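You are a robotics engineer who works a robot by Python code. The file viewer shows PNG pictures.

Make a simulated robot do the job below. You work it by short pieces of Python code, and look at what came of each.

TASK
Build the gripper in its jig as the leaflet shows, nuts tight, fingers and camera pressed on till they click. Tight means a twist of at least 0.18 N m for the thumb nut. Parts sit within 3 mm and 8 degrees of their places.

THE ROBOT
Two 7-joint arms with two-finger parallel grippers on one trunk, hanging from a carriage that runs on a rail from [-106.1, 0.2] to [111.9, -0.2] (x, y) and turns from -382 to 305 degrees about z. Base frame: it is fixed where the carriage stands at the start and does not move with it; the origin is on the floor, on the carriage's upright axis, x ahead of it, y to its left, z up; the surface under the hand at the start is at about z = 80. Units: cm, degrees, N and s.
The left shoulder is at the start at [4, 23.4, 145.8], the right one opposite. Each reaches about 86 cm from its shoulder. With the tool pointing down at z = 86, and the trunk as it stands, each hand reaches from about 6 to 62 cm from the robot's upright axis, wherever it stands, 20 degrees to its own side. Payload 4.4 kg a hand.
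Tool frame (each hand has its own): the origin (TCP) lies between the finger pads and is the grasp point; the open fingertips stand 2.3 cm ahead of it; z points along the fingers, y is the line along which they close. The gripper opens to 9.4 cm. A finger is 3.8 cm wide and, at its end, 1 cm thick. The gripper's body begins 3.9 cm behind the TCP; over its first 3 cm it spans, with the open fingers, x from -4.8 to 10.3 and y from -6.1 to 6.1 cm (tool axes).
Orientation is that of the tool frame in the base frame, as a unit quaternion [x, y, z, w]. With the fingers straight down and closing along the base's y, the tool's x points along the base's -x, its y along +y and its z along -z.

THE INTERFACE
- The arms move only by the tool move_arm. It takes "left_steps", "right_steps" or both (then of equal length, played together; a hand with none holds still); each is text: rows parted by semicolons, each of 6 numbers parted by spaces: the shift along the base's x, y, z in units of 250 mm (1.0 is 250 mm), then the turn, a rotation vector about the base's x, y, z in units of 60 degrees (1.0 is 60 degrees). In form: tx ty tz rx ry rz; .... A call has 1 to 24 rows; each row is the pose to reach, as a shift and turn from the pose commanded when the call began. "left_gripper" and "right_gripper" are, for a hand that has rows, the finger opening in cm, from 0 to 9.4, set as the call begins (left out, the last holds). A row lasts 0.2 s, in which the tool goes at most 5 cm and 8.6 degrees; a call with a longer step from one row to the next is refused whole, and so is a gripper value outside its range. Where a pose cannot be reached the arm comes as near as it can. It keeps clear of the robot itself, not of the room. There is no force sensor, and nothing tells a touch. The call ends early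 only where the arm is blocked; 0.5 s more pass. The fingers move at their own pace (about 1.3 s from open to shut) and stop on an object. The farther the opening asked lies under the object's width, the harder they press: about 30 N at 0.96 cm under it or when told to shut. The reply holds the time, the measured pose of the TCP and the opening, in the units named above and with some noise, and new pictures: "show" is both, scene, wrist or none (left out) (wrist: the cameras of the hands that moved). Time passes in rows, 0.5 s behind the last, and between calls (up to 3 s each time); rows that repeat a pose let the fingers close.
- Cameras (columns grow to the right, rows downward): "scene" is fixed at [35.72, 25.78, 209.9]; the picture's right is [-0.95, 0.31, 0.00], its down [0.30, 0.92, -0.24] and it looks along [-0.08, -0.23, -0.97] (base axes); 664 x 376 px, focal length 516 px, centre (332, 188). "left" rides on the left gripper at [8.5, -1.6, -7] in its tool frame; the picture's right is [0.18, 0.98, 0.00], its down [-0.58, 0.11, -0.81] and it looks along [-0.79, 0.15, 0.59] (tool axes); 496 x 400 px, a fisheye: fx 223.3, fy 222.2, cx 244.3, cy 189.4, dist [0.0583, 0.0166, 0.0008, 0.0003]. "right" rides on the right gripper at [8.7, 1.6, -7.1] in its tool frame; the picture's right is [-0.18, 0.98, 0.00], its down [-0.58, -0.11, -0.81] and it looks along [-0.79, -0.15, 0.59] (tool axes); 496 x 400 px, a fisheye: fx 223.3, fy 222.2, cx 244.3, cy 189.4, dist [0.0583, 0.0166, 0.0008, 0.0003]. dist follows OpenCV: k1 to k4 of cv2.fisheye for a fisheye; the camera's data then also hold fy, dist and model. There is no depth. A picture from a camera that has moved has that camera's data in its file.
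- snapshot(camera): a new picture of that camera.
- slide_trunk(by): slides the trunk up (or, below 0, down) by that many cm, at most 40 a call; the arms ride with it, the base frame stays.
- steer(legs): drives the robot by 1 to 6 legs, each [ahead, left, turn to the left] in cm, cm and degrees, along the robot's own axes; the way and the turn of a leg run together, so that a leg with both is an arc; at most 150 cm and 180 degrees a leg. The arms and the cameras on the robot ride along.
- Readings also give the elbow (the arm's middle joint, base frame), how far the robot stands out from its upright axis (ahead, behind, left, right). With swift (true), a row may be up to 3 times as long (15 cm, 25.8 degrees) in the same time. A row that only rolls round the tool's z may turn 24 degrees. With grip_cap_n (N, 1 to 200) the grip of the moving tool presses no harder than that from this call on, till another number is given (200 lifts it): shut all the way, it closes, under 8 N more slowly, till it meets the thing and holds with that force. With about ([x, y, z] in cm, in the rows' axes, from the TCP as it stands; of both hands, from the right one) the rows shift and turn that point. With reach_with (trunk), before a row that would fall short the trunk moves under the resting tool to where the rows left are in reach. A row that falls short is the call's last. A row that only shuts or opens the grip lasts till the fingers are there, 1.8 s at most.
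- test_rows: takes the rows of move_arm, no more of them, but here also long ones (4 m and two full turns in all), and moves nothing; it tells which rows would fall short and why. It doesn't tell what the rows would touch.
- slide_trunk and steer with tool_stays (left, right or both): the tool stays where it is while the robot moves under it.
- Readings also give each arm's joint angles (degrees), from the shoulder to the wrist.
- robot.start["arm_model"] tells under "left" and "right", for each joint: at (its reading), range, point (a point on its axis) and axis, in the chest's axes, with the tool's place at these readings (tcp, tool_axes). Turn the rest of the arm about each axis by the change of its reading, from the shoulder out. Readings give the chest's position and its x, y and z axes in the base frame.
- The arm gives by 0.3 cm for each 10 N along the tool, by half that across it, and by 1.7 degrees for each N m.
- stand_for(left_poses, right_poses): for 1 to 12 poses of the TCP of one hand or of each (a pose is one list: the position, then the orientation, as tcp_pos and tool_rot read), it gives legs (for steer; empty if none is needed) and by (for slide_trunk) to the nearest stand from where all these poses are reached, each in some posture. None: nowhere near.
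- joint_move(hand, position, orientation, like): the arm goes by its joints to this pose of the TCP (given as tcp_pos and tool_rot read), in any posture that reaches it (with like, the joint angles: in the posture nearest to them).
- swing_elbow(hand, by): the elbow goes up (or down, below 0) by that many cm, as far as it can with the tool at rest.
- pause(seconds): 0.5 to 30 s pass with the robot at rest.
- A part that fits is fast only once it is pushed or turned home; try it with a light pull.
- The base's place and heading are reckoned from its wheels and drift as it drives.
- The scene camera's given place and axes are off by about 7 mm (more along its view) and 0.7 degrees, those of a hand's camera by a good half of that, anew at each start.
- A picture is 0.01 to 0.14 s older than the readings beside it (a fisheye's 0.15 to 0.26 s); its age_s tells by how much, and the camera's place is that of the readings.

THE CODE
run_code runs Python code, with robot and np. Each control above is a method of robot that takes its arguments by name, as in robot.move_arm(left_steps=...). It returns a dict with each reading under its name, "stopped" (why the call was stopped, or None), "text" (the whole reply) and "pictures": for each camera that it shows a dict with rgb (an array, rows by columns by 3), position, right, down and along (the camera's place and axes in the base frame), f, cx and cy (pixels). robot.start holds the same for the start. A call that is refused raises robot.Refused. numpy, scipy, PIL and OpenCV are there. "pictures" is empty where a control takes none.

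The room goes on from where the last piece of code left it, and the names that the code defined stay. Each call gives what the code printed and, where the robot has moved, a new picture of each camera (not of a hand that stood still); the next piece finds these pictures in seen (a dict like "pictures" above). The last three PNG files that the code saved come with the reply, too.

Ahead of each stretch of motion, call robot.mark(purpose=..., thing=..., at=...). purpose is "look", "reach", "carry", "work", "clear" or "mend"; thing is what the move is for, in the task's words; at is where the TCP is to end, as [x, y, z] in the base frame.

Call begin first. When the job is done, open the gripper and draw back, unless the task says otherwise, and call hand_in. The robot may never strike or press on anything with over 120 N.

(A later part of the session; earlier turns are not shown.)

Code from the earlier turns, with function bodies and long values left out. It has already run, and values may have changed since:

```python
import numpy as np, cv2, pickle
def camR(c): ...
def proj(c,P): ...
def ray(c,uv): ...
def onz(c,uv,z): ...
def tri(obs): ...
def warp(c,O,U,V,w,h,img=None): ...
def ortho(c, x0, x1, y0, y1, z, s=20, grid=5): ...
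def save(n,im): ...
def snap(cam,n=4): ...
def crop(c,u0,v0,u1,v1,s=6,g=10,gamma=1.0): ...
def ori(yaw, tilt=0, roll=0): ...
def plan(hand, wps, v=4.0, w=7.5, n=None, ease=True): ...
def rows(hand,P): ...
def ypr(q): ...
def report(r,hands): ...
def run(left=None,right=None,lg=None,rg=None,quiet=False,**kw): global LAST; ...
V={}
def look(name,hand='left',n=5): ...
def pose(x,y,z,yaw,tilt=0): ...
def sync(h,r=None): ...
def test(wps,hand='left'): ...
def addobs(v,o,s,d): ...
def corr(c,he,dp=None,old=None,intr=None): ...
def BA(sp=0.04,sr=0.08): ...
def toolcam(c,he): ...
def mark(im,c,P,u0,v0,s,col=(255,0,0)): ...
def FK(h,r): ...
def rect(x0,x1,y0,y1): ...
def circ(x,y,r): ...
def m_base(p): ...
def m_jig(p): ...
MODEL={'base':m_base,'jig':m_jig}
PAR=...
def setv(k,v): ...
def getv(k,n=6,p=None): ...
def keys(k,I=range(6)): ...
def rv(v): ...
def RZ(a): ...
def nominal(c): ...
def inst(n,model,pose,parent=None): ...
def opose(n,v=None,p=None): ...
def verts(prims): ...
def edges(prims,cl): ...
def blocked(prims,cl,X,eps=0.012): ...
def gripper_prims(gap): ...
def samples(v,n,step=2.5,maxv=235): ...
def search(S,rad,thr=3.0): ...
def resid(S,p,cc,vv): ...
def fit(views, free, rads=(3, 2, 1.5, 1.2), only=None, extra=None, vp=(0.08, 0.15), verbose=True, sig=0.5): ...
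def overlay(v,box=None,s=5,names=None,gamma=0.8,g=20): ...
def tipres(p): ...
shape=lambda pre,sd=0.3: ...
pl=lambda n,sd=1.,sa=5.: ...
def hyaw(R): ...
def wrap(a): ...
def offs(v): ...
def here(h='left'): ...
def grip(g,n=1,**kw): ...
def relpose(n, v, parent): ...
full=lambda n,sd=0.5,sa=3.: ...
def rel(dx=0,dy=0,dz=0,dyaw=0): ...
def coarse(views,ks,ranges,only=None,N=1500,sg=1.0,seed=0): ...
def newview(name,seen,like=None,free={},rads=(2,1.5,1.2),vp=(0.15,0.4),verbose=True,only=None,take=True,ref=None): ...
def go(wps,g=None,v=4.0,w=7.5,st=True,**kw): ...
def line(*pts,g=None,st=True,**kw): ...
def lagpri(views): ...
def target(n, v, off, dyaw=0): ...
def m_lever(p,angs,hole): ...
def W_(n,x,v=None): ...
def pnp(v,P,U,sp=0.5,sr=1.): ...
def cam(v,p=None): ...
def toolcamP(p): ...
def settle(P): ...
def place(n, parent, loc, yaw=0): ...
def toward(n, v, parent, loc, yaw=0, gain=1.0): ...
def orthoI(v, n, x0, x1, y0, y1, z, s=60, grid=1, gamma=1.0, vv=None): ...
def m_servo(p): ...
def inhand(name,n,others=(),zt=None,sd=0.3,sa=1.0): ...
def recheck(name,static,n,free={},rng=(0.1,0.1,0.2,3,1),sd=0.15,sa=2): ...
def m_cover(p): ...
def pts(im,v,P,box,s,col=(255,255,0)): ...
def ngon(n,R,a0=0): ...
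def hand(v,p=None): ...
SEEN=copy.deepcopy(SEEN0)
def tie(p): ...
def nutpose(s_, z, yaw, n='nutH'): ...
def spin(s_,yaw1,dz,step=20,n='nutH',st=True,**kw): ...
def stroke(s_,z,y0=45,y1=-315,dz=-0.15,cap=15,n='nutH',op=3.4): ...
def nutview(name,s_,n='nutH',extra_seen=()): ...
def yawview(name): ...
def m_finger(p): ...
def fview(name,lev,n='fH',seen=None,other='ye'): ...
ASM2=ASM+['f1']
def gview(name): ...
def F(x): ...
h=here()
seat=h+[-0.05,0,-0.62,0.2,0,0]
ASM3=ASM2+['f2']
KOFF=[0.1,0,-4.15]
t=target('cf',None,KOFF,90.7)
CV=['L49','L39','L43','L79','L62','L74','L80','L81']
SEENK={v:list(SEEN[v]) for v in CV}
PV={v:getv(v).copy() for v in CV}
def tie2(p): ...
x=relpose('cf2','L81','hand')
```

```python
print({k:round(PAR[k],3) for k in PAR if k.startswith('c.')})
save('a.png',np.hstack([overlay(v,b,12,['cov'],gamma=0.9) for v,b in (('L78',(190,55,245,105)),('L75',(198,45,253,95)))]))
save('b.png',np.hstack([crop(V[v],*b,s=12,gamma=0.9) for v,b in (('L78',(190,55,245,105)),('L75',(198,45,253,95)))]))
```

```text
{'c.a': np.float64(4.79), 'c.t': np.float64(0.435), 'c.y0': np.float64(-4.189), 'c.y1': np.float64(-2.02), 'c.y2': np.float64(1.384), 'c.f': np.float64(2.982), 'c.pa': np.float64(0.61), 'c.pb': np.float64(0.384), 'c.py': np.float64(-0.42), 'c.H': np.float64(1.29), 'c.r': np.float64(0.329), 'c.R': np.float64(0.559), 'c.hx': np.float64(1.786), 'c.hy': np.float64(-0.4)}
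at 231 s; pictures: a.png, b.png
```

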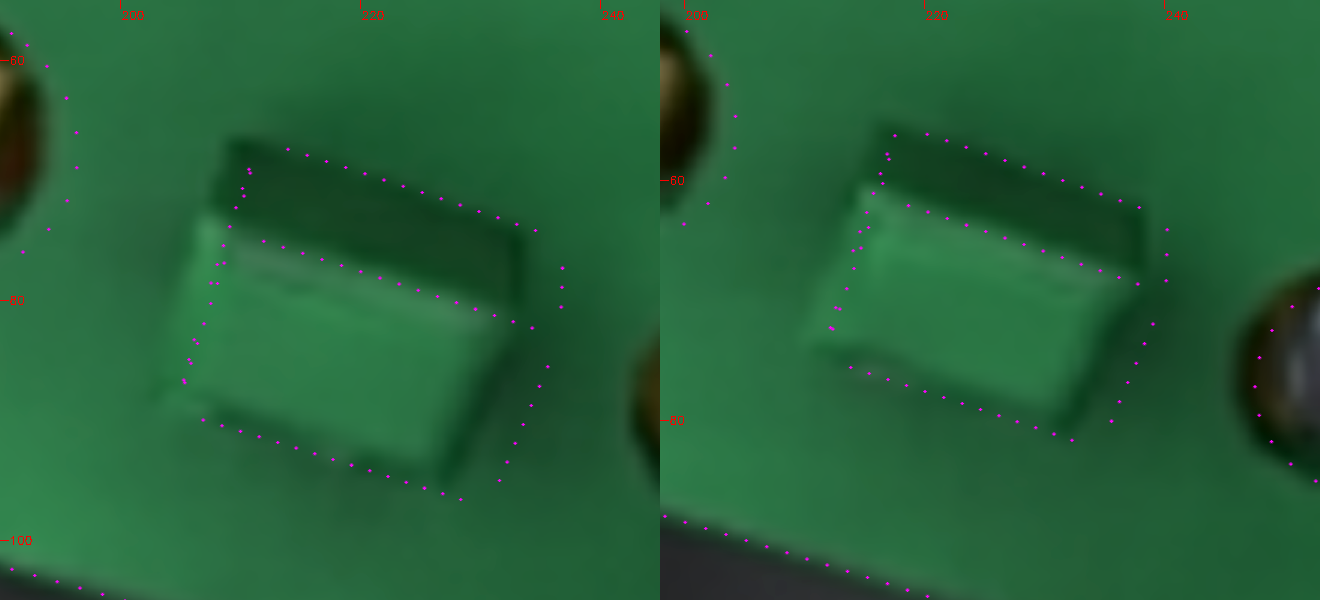

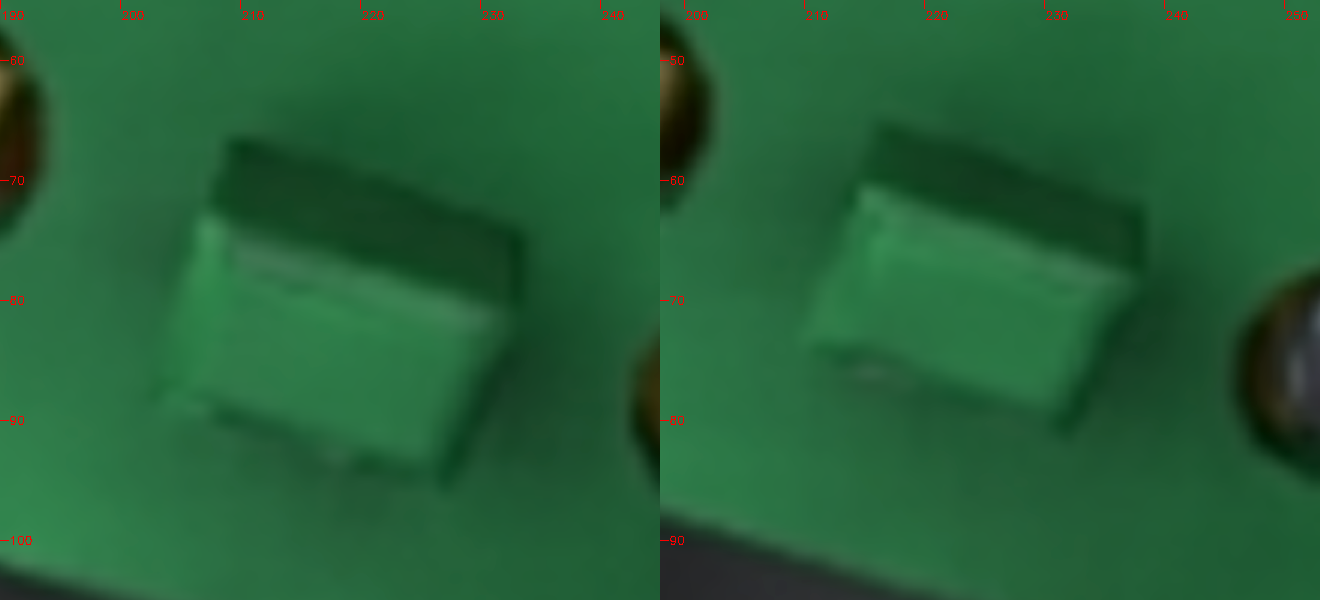

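```python
CP=[0,-0.375]
t=place('kf','cov',CP+[1.92],0); t[3]-=PAR['yo.0']; print(t)
h=here()
robot.mark(purpose='carry',thing='camera',at=[float(x) for x in t[:3]])
go([(h[0],h[1],86.5,h[3]),(9,-10.5,91.3,h[3]-22),(19,-15.2,92.9,-240),(t[0]-0.6,t[1]+0.1,92.6,t[3]+3),t[:4]])
def kview(name,first=False):
    fr=lambda:{'base.0':0.06,'base.1':0.06,'base.5':0.3,'ye.5':0.7,'or.5':0.7}
    kf=lambda:{'kf.0':(0.047,0.03),'kf.1':(0.,0.03),'kf.2':(-4.154,0.03),'kf.3':(0,0.5),'kf.4':(0,0.5),'kf.5':(-90.7,0.4)}
    newview(name,ASM3+['kf','kb'],ref=ASM3,vp=(0.3,0.5),free={**fr(),**kf()},verbose=False)
    fit([name],{**fr(),**kf()},vp=(0.3,0.5),rads=(1.5,1.2),verbose=False)
    print(name,'on peg',relpose('kf',name,'cov')-(CP+[0,0,0,0]),'in hand',getv('kf'),'offs',offs(name),'base',getv('base')[[0,1,5]],'ye/or',round(PAR['ye.5'],2),round(PAR['or.5'],2))
kview('L82')
save('a.png',overlay('L82',(130,30,350,220),5.5,gamma=0.7))
```

```text
[  26.849  -18.036   91.332 -270.719    0.       0.   ]
left t 235.5 tcp [26.8, -18.13, 91.33] err [-0.05 -0.09 -0.  ] rot err [ 0.   -0.   -0.25] gap 2.73 j [60.7, 43.9, -114.6, 117.7, 46.2, -64.5, -120.9] elbow [50.29, -2.11, 123.71] chest z 138.77 stopped None
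L82 on peg [-0.017 -0.07   1.969 -0.686  0.031 -0.113] in hand [  0.046   0.004  -4.159   0.122   0.272 -90.723] offs [-0.008  0.02   0.053  1.086] base [-0.053 -0.018  0.29 ] ye/or 11.65 -12.31
at 235 s; pictures: scene, left, a.png
```

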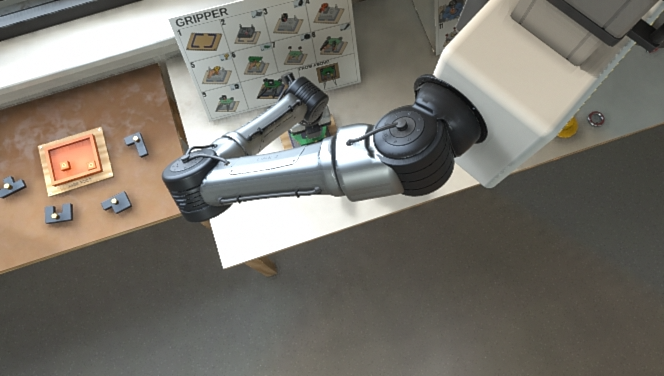

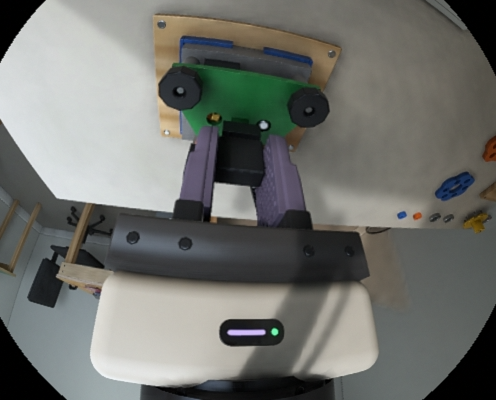

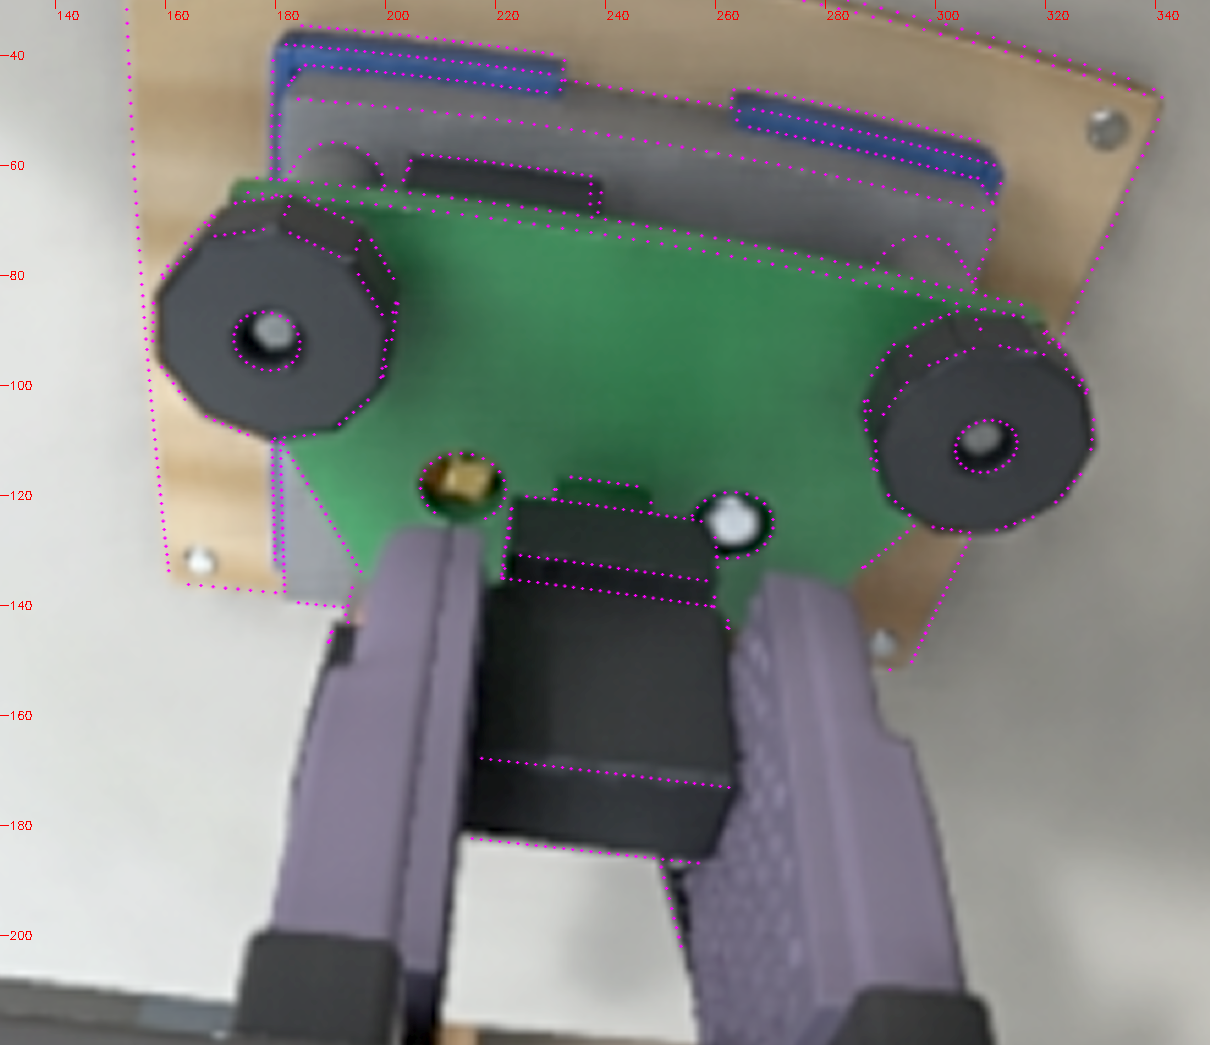

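```python
a=toward('kf','L82','cov',CP+[1.62],0.0); b=a+[0,0,-0.28,0,0,0]; c=a+[0,0,-0.54,0,0,0]; print(a-here())
robot.mark(purpose='carry',thing='camera',at=[float(x) for x in c[:3]])
line(a,b,c)
kview('L83')
save('a.png',overlay('L83',(150,70,330,200),6.5,gamma=0.7))
```

```text
[ 0.017  0.07  -0.349  0.113  0.     0.   ]
left t 236.6 tcp [26.93, -18.09, 90.49] err [ 0.06 -0.12  0.05] rot err [ 0.   -0.   -0.37] gap 2.73 j [59.9, 43.6, -114.9, 116.4, 45.5, -63.6, -121.1] elbow [49.99, -1.94, 123.3] chest z 138.77 stopped None
L83 on peg [ 0.019 -0.041  1.088 -0.74  -0.062 -0.633] in hand [  0.044   0.004  -4.158   0.149   0.29  -90.742] offs [-0.026 -0.021  0.061  0.434] base [-0.08  -0.023  0.253] ye/or 11.51 -12.31
at 237 s; pictures: scene, left, a.png
```

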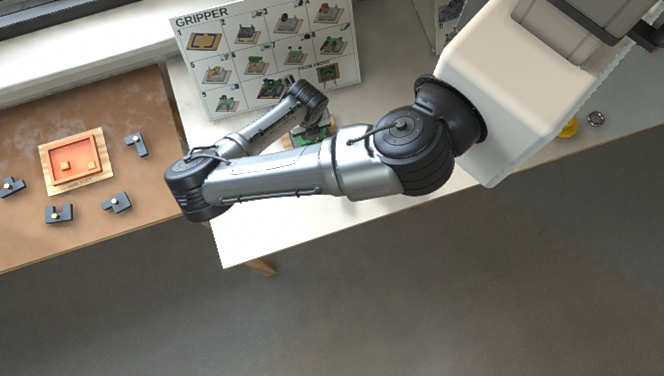

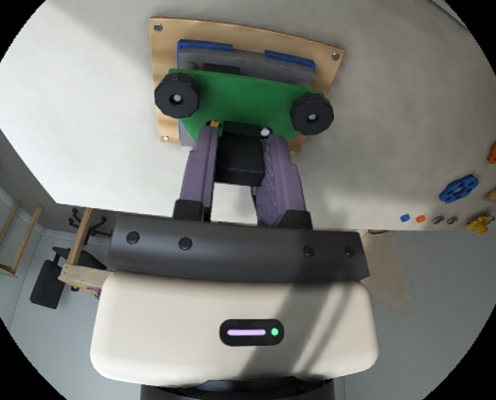

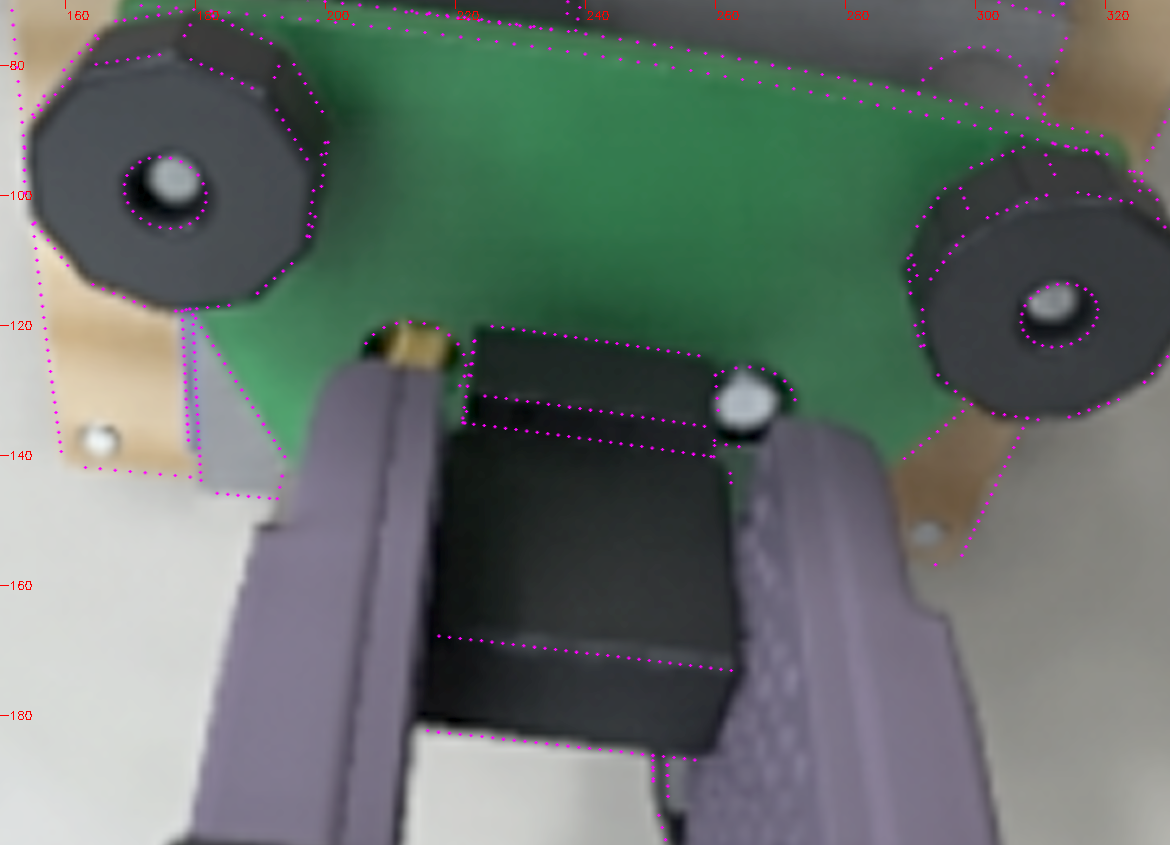

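```python
h=here(); P=[h+[0.03,0,-d,0.3,0,0] for d in (0.4,0.75,1.05,1.33,1.56)]
robot.mark(purpose='work',thing='camera',at=[float(h[0]),float(h[1]),float(h[2]-0.65)])
line(*P)
kview('L84')
fit(['L84'],{**full('kf',0.1,1.),'cov.2':0.05,'cov.3':0.7,**pl('base',0.05,0.3)},vp=(0.3,0.5),rads=(1.5,1.2)); print(relpose('kf','L84','cov')-(CP+[0,0,0,0]))
save('a.png',overlay('L84',(150,70,330,200),6.5,gamma=0.7))
```

```text
left t 237.9 tcp [26.98, -18.01, 89.94] err [ 0.08 -0.04  1.06] rot err [-0.08 -0.08 -0.18] gap 2.73 j [59.2, 43.1, -114.8, 115.5, 45.1, -63.1, -120.6] elbow [49.84, -1.91, 122.8] chest z 138.97 stopped None
L84 on peg [ 0.02  -0.065  0.501 -0.844  0.51   0.096] in hand [  0.044   0.006  -4.158   0.132   0.272 -90.72 ] offs [ 0.057 -0.032  1.033  0.757] base [-0.013 -0.018  0.168] ye/or 11.49 -12.31
kf.0=0.056(0.033) kf.1=0.013(0.016) kf.2=-4.190(0.044) kf.3=0.411(0.650) kf.4=0.811(0.496) kf.5=-90.563(0.682) cov.2=4.505(0.019) cov.3=0.351(0.288) base.0=-0.013(0.014) base.1=-0.017(0.008) base.5=0.157(0.071)
L84 [ 0.05   0.088 -0.038 -0.373  0.391  0.114] n 804 mad 0.25
[ 0.014 -0.056  0.474 -1.664  0.769  0.261]
at 238 s; pictures: scene, left, a.png
```

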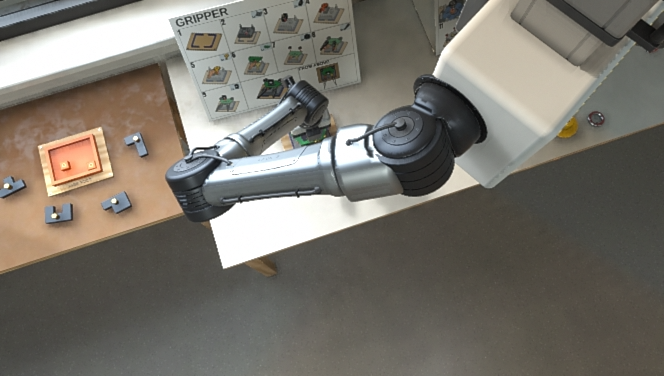

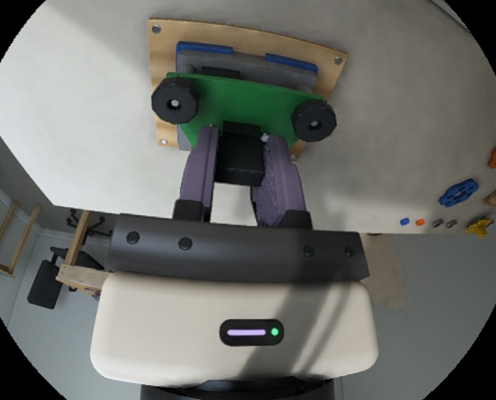

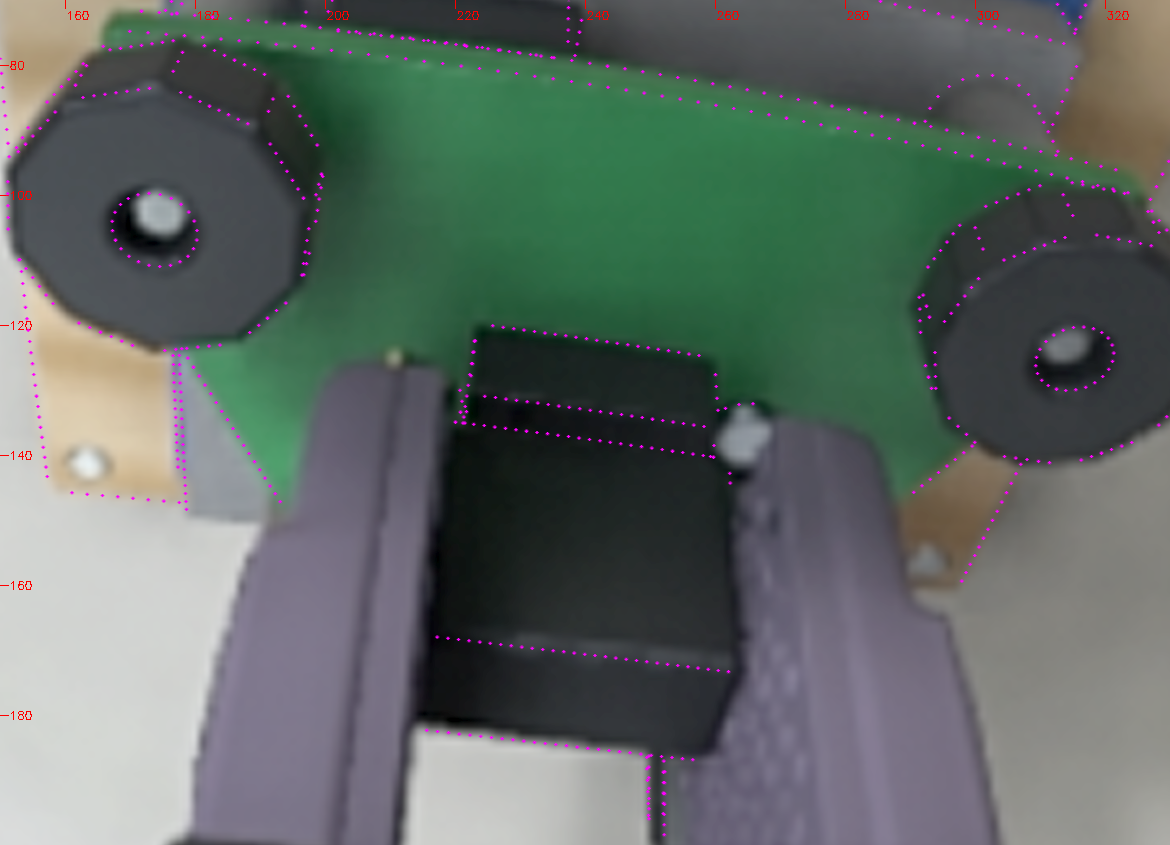

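```python
PAR['cov.2']=4.509; PAR['cov.3']=0.012
h=here(); P=[h+[0,0,d,0,0,0] for d in (0.65,1.1,1.5)]
robot.mark(purpose='work',thing='camera (light pull check)',at=[float(x) for x in P[-1][:3]])
line(*P)
look('L85'); SEEN['L85']=ASM3+['kf','kb']; hand('L85')
coarse(['L85'],keys('L85',[0,1,2,5]),[0.3,0.3,0.4,1.],only=['jig'])
fit(['L85'],{},vp=(0.2,0.4),only=['jig'])
B84=getv('base').copy()
print(coarse(['L85'],keys('base',[0,1,2,3,4]),[0.1,0.1,0.6,2,2],only=['base','cov','servo','nutA','nutB'],N=4000))
for it in range(2): fit(['L85'],{**full('base',0.3,2.)},vp=(0.2,0.4))
print(relpose('kf','L85','cov')-(CP+[0,0,0,0]),offs('L85'))
A_=V['L84']['rgb'].astype(float);B_=V['L85']['rgb'].astype(float)
D=np.clip(128+2*(B_-A_),0,255).astype(np.uint8)
save('a.png',overlay('L85',(130,10,360,200),5.2,gamma=0.7)); save('b.png',crop(D,130,10,360,200,s=5.2,g=20))
```

```text
left t 239.0 tcp [26.99, -17.96, 90.4] err [0.09 0.01 0.02] rot err [-0.08 -0.08 -0.18] gap 2.73 j [59.7, 43.7, -114.7, 116.2, 45.4, -63.4, -120.8] elbow [50.53, -1.96, 122.91] chest z 138.81 stopped None

L85 [ 0.002  0.047 -0.202 -0.087  0.07   0.04 ] n 318 mad 0.26
(array([0.049, 0.087, 0.362, 0.388, 0.186]), 813, 1120)
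base.0=0.031(0.016) base.1=0.110(0.012) base.2=1.195(0.028) base.3=0.703(0.204) base.4=0.141(0.250) base.5=0.256(0.095)
L85 [ 0.029  0.049 -0.182 -0.128  0.1    0.047] n 805 mad 0.27
base.0=0.032(0.016) base.1=0.112(0.012) base.2=1.196(0.028) base.3=0.722(0.203) base.4=0.118(0.250) base.5=0.248(0.095)
L85 [ 0.029  0.048 -0.182 -0.124  0.1    0.048] n 812 mad 0.26
[ 0.004 -0.041  0.433 -1.731  0.334  0.1  ] [ 0.079  0.022 -0.157  0.686]
at 239 s; pictures: scene, left, a.png, b.png
```

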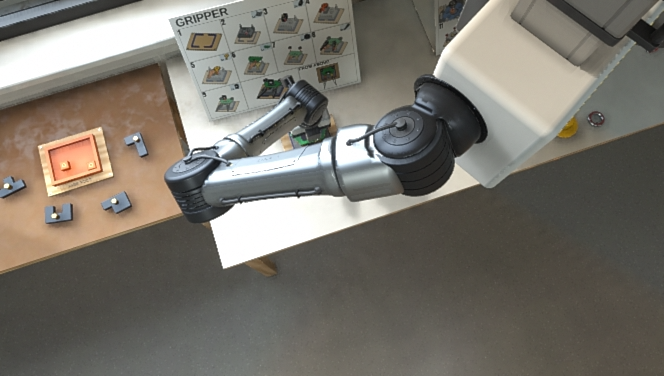

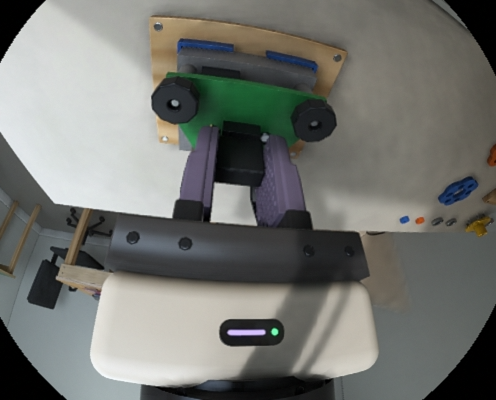

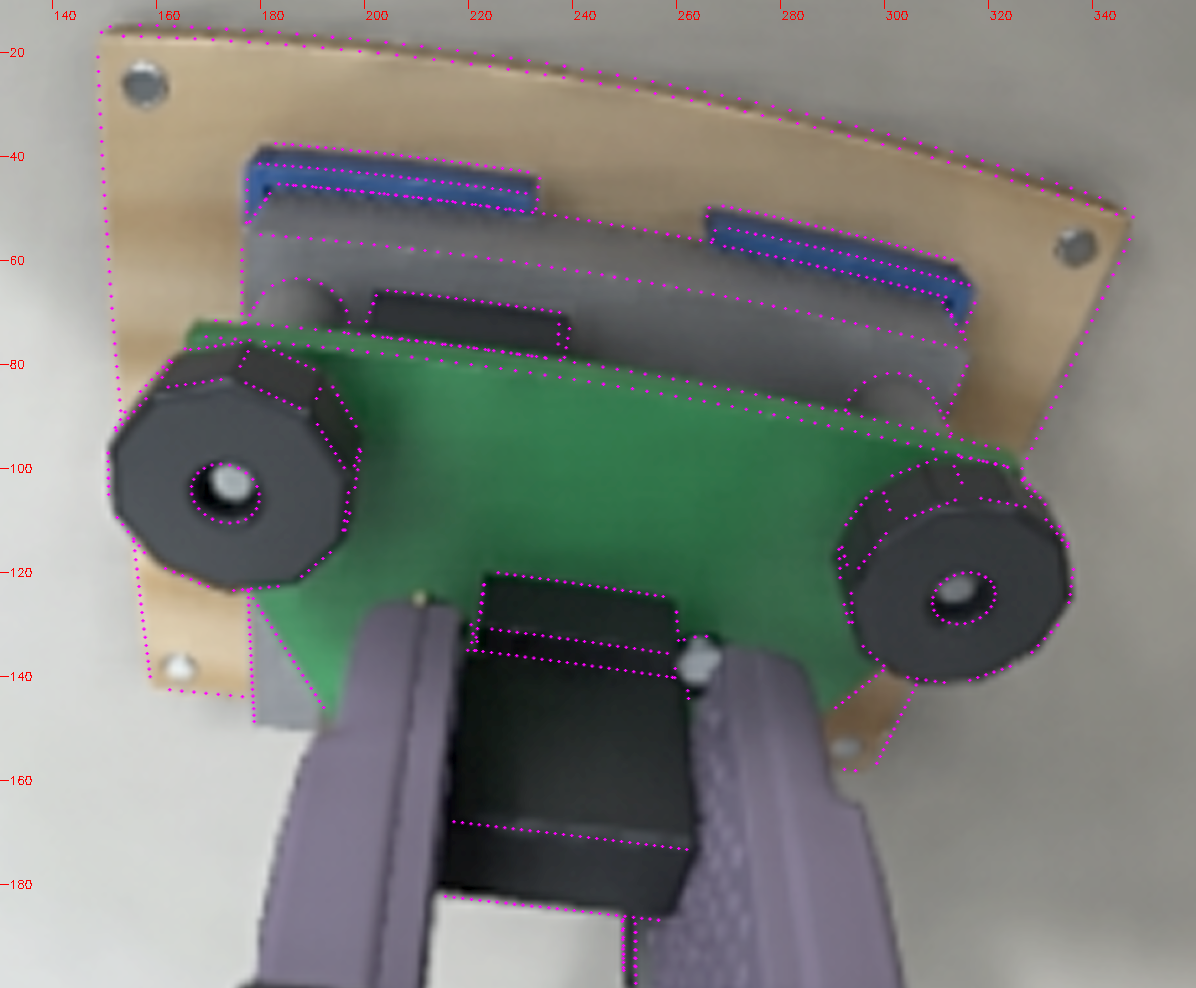

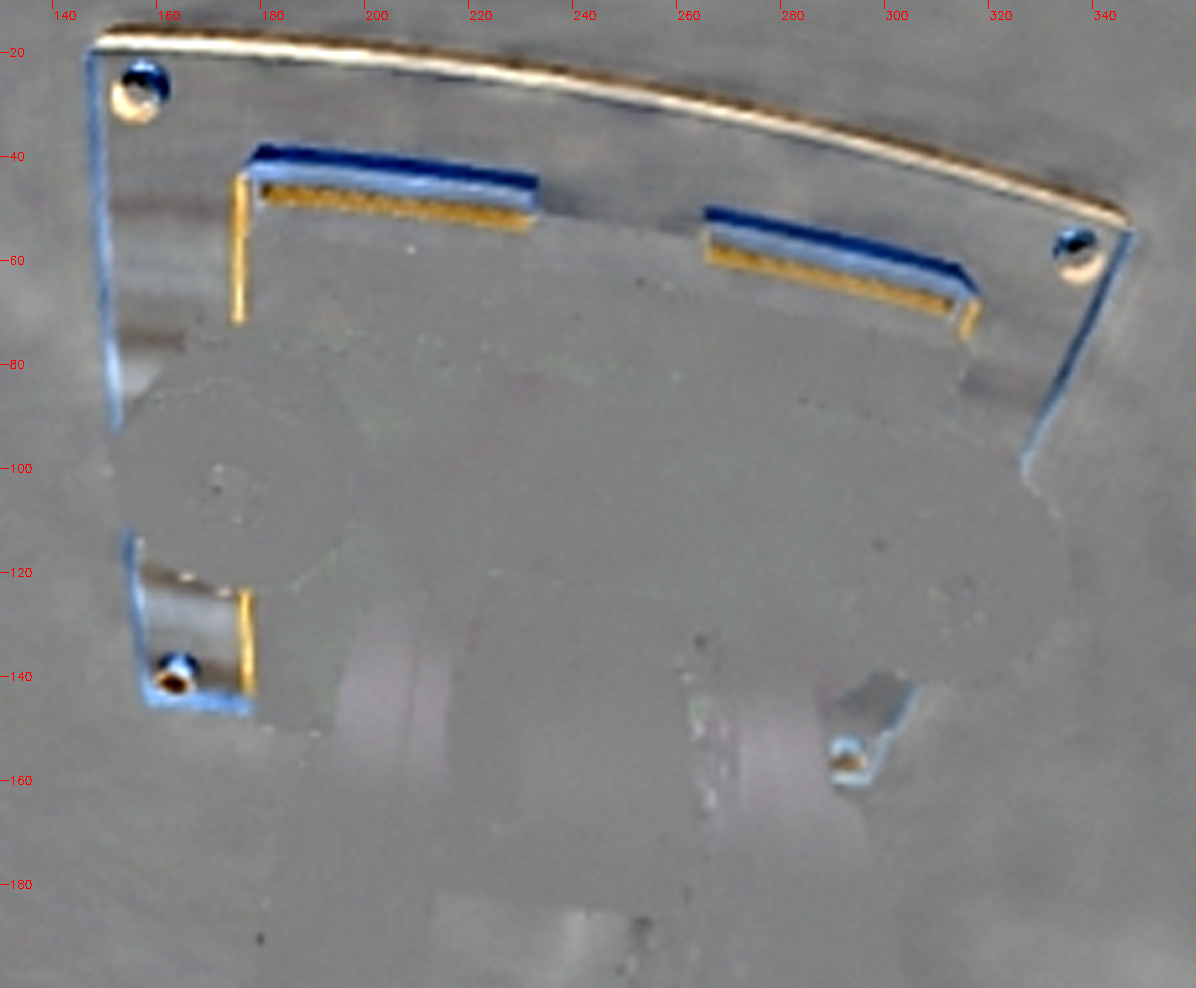

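```python
h=here(); seat=h+[-0.03,-0.07,-0.58,0,0,0]
robot.mark(purpose='clear',thing='camera',at=[21.,-12.,99.])
line(h+[-0.03,-0.07,-0.3,0,0,0],seat,st=False)
grip(4.0)
line(seat+[0,0,1.2,0,0,0],seat+[0,0,3.2,0,0,0],st=False)
go([(seat[0]-1.5,seat[1]+1.5,96,seat[3]+2),(21,-12,99,seat[3]+10)],g=9.4)
setv('base',B84)
inst('k1','cfoot',[0,-0.41,0.44,0,0,0],'cov'); inst('k2','cbody',getv('cb'),'k1'); ASM4=ASM3+['k1','k2']
newview('L86',ASM4,vp=(0.2,0.4),free={**pl('base',0.1,0.4),'ye.5':1.,'or.5':1.})
save('a.png',overlay('L86',None,None,gamma=0.7))
```

```text
left t 239.6 tcp [26.86, -18.12, 89.76] err [-0.01 -0.08 -0.04] rot err [-0.16 -0.16 -0.18] gap 2.73 j [59.3, 43.4, -114.8, 115.6, 45.1, -63.1, -120.8] elbow [49.94, -1.94, 122.74] chest z 138.83 stopped None
left t 240.4 tcp [26.87, -18.12, 89.77] err [ 0.   -0.08 -0.03] rot err [-0.24 -0.08 -0.18] gap 4.03 j [59.3, 43.4, -114.8, 115.6, 45.1, -63.1, -120.8] elbow [49.94, -1.94, 122.74] chest z 138.82 stopped None
left t 241.4 tcp [27.02, -18.04, 92.95] err [ 0.15 -0.   -0.05] rot err [-0.24 -0.08 -0.18] gap 4.03 j [62.1, 45.1, -114.0, 120.2, 47.2, -66.0, -120.4] elbow [50.81, -1.42, 124.3] chest z 138.82 stopped None
left t 242.7 tcp [21.11, -12.03, 98.98] err [ 0.11 -0.03 -0.02] rot err [-0.4  -0.11 -0.13] gap 9.34 j [58.8, 46.0, -112.3, 138.5, 40.9, -80.0, -98.0] elbow [50.68, -0.65, 123.38] chest z 138.82 stopped None
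base.0=0.022(0.016) base.1=-0.120(0.021) base.5=-0.091(0.197) ye.5=11.789(0.168) or.5=-12.349(0.160)
L86 [-0.008 -0.265  0.05   0.312  0.035 -0.082] n 545 mad 0.21
at 243 s; pictures: scene, left, a.png
```

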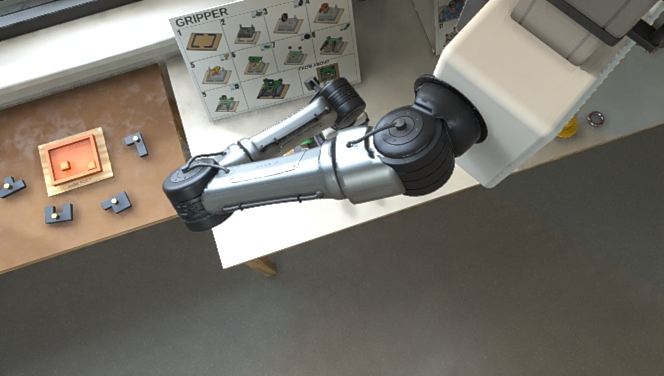

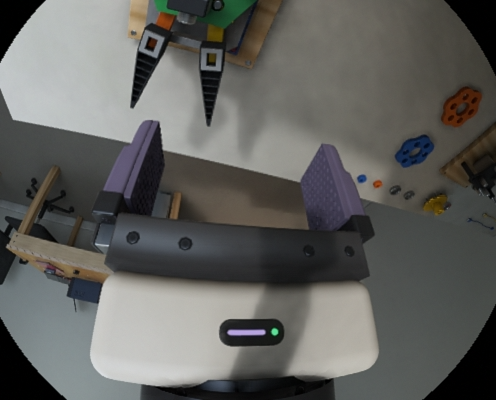

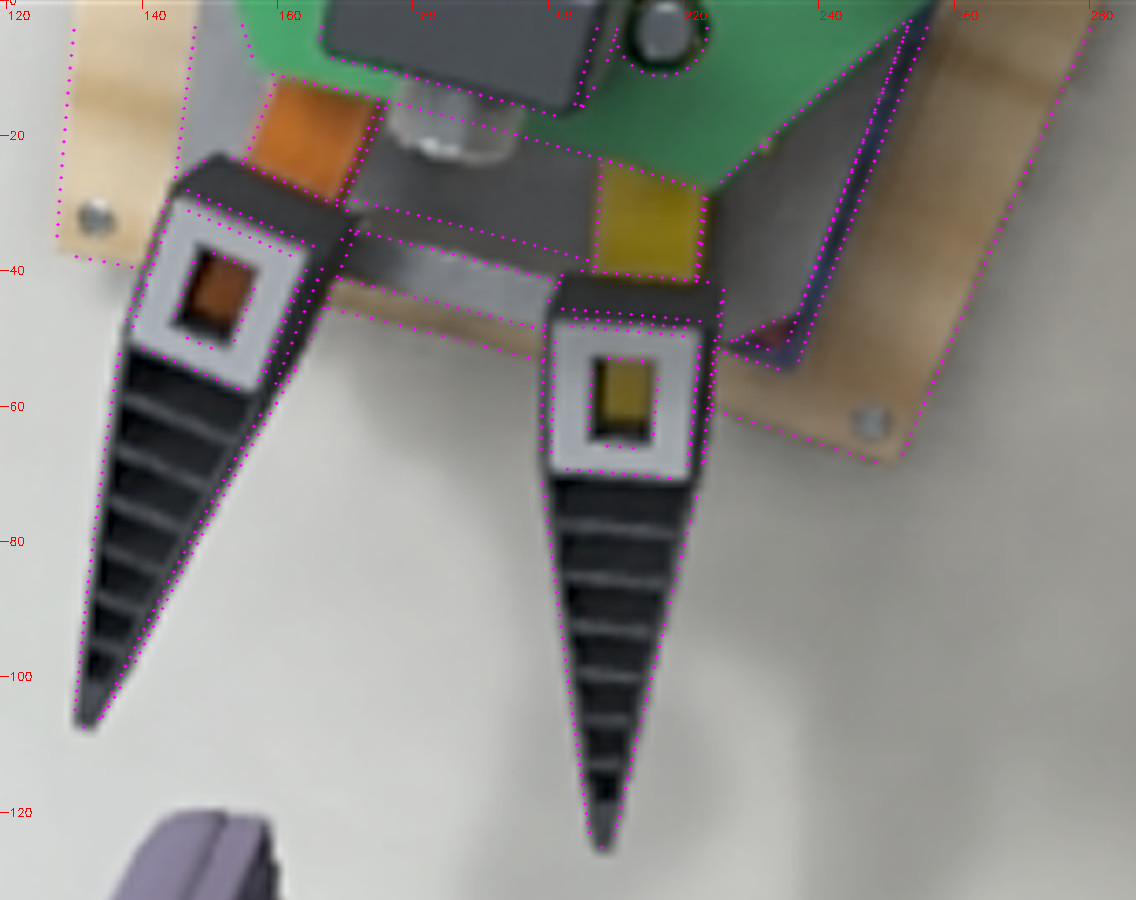

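```python
fit(['L86'],{**full('base',0.1,0.7),'ye.5':1.,'or.5':1.,'f1.2':0.2,'f2.2':0.2,'f1.3':1.,'f2.3':1.,'f1.5':1.,'f2.5':1.},vp=(0.2,0.4))
Bk=getv('base').copy()
for v in ['L48','L60','L61','L74','L78','L82','L85']:
    try:
        sv=list(SEEN[v]); SEEN[v]=list(dict.fromkeys(sv+['nutA','nutB'])) if v!='L48' else sv
        if v=='L48': continue
        setv('base',[0,0,0.844 if v!='L85' else 1.19,0,0,0])
        only=['jig','base','cov','nutA','nutB']
        coarse([v],keys('base',[0,1,5]),[0.15,0.15,0.5],only=['base','cov'])
        fit([v],pl('base',0.1,0.5),vp=(0.2,0.4),only=only,verbose=False)
        out=[]
        for n in('nutA','nutB'):
            coarse([v],keys(n,[0,1,5]),[0.05,0.05,15],only=[n])
            SD=fit([v],{n+'.0':0.05,n+'.1':0.05,n+'.2':0.1,n+'.5':6.},vp=None,only=[n],verbose=False,rads=(1.5,1.2))
            out.append((n,round(PAR[n+'.5'],1),round(SD[n+'.5'],1),round(PAR[n+'.2'],2)))
        print(v,out)
    except Exception as e: print(v,'err',e)
setv('base',Bk)
print(len(MODEL['nut'](PAR)[0][0]))
def leaf(c,s=34):
    # the leaflet leans back 30 degrees from the upright
    return warp(c,[44,-31-24*0.5,80+24*0.866],[-1/s,0,0],[0,0.5/s,-0.866/s],int(38*s),int(25*s))
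save('a.png',leaf(cam('L33'))); save('b.png',leaf(V['R1'])); save('c.png',leaf(cam('L1')))
```

```text
base.0=0.036(0.017) base.1=-0.140(0.029) base.2=0.892(0.059) base.3=-0.462(0.311) base.4=-0.033(0.283) base.5=-0.001(0.235) ye.5=11.389(0.245) or.5=-12.858(0.262) f1.2=0.755(0.036) f2.2=0.833(0.041) f1.3=0.367(0.399) f2.3=0.607(0.436) f1.5=0.838(0.256) f2.5=0.554(0.233)
L86 [ 0.082 -0.165  0.111 -0.06   0.312 -0.061] n 549 mad 0.19
L60 [('nutA', np.float64(15.7), np.float64(2.0), np.float64(4.89)), ('nutB', np.float64(35.2), np.float64(3.4), np.float64(4.89))]
L61 err need at least one array to concatenate
L74 [('nutA', np.float64(12.5), np.float64(0.9), np.float64(4.92)), ('nutB', np.float64(16.4), np.float64(1.7), np.float64(4.86))]
L78 [('nutA', np.float64(13.0), np.float64(0.7), np.float64(4.9)), ('nutB', np.float64(3.2), np.float64(1.4), np.float64(4.89))]
L82 [('nutA', np.float64(2.8), np.float64(2.7), np.float64(4.95)), ('nutB', np.float64(16.9), np.float64(1.1), np.float64(4.87))]
L85 [('nutA', np.float64(12.0), np.float64(1.1), np.float64(4.96)), ('nutB', np.float64(16.9), np.float64(0.9), np.float64(4.88))]
10
at 243 s; pictures: a.png, b.png, c.png
```

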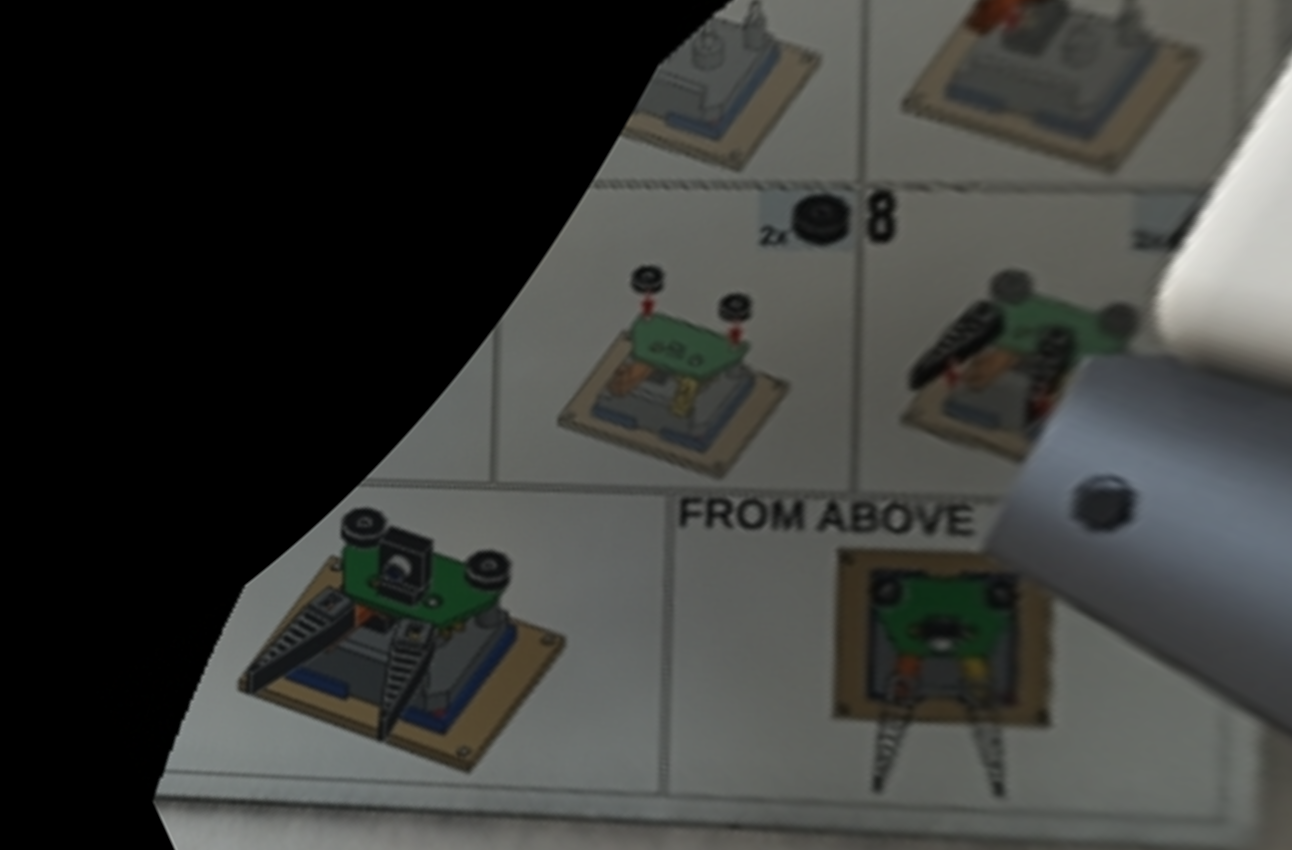

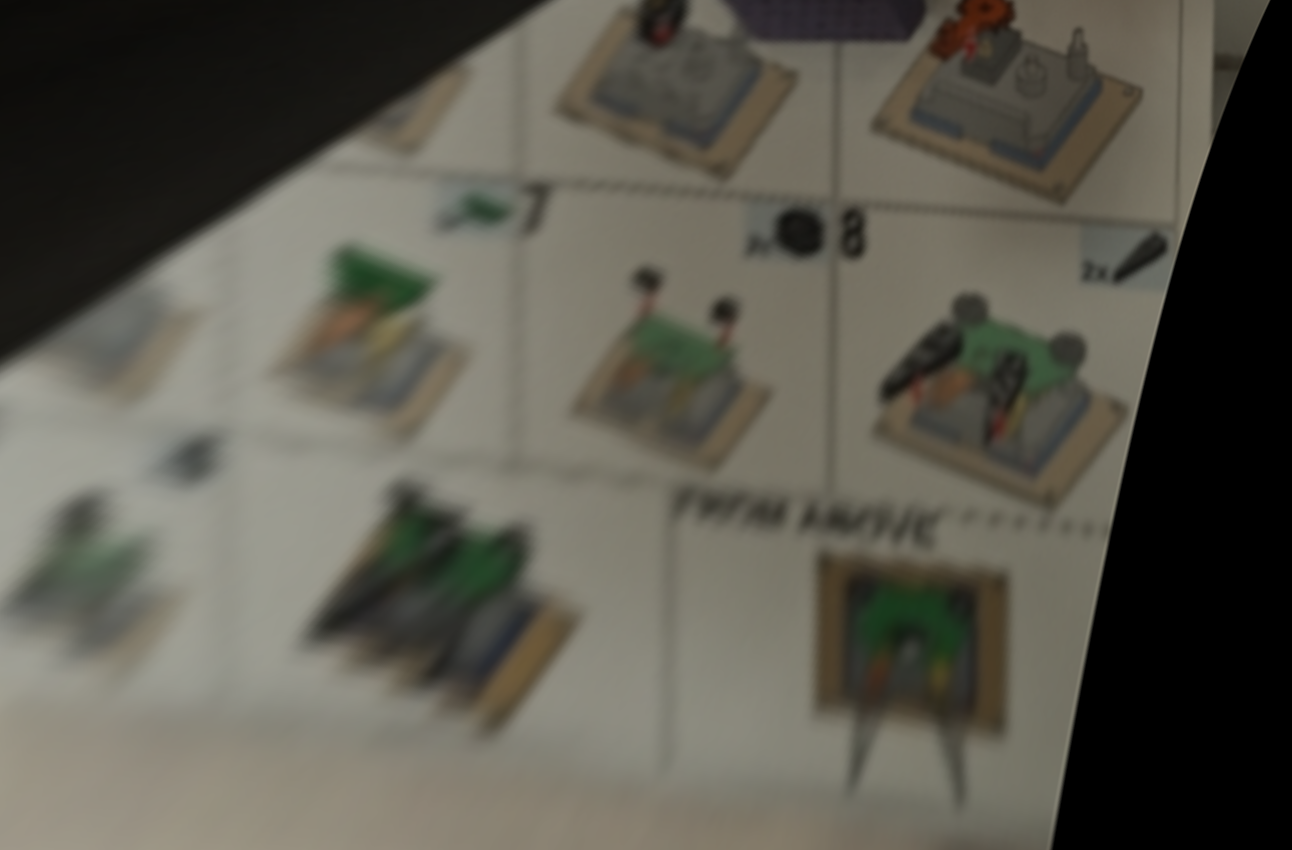

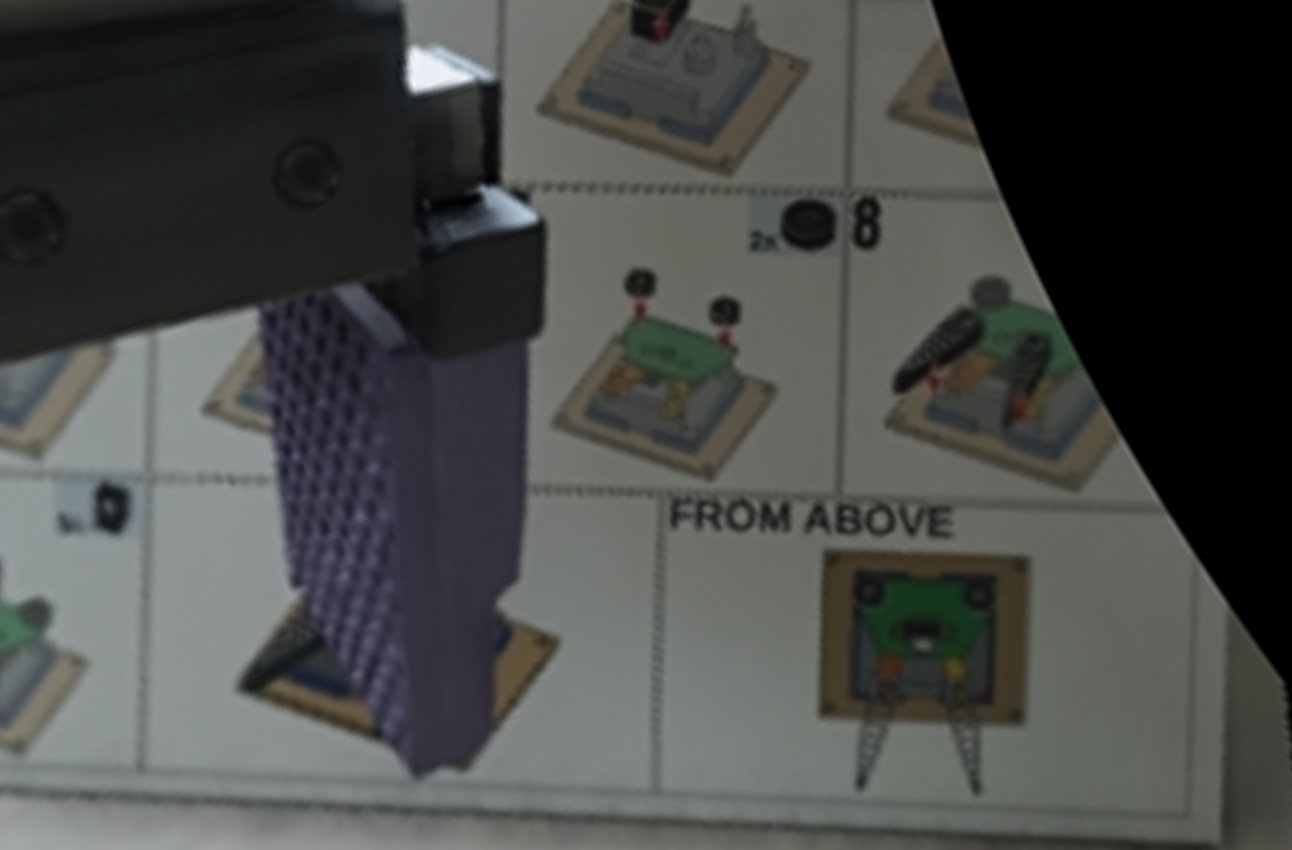

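```python
def nutim(v,sx,dz=0,s=55):
    c=cam(v); T=np.array([26.895+sx*4.005,-17.505-3.2-0.03,79.905+4.88+0.844+MODEL['nut'](PAR)[0][2]+dz])
    im=warp(c,T+[2,-2,0],[-1/s,0,0],[0,1/s,0],4*s,4*s); im=np.ascontiguousarray((255*(im/255.)**0.55).astype(np.uint8))
    cv2.putText(im,v,(2,14),0,0.5,(255,0,0),1); return im
rowA=[nutim(v,-1,0.35 if v=='L85' else 0) for v in('L47','L48','L54','L60','L74','L85')]
rowB=[nutim(v,1,0.35 if v=='L85' else 0) for v in('L58','L59','L60','L67','L82','L85')]
save('a.png',np.vstack([np.hstack(rowA),np.hstack(rowB)]))
print([(v,round(V[v]['gap'],2),np.round(V[v]['cmd'][0],1),round(V[v]['cmd'][1])) for v in('L45','L46','L47','L48','L57','L58','L59','L60')])
```

```text
[('L45', 2.5, array([ 22.9, -20.7,  88.4]), -315), ('L46', 2.53, array([ 22.9, -20.7,  88.3]), -315), ('L47', 2.51, array([ 22.9, -20.7,  88.3]), -315), ('L48', 2.62, array([ 22.9, -20.7,  88.3]), -261), ('L57', 2.47, array([ 30.9, -20.6,  88.3]), -282), ('L58', 2.59, array([ 31. , -20.6,  88.3]), -264), ('L59', 2.53, array([ 30.9, -20.7,  88.3]), -274), ('L60', 3.63, array([ 30.9, -20.7,  88.3]), -274)]
at 243 s; pictures: a.png
```

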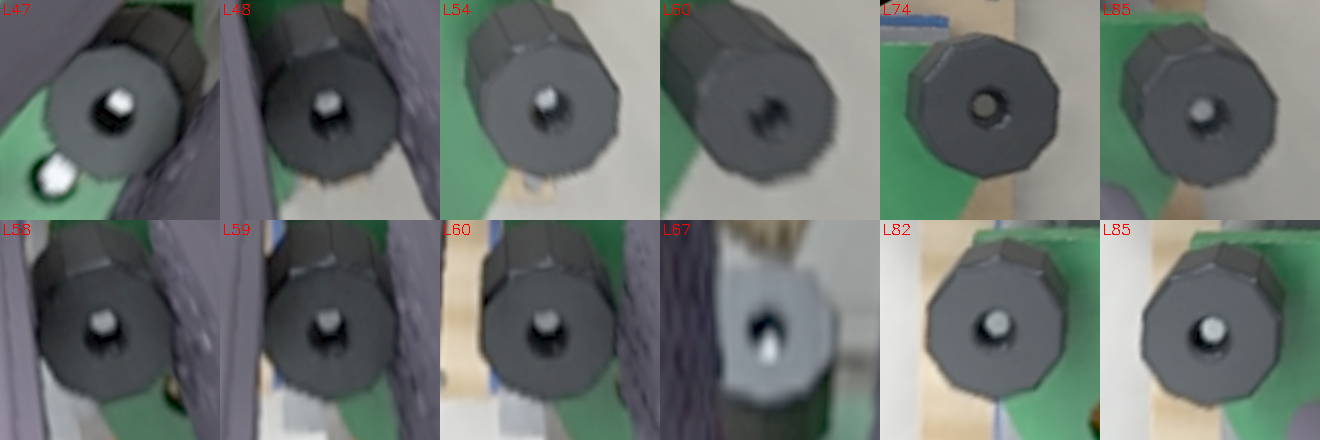

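Request:
hand_in()

```text
Handed in.
```

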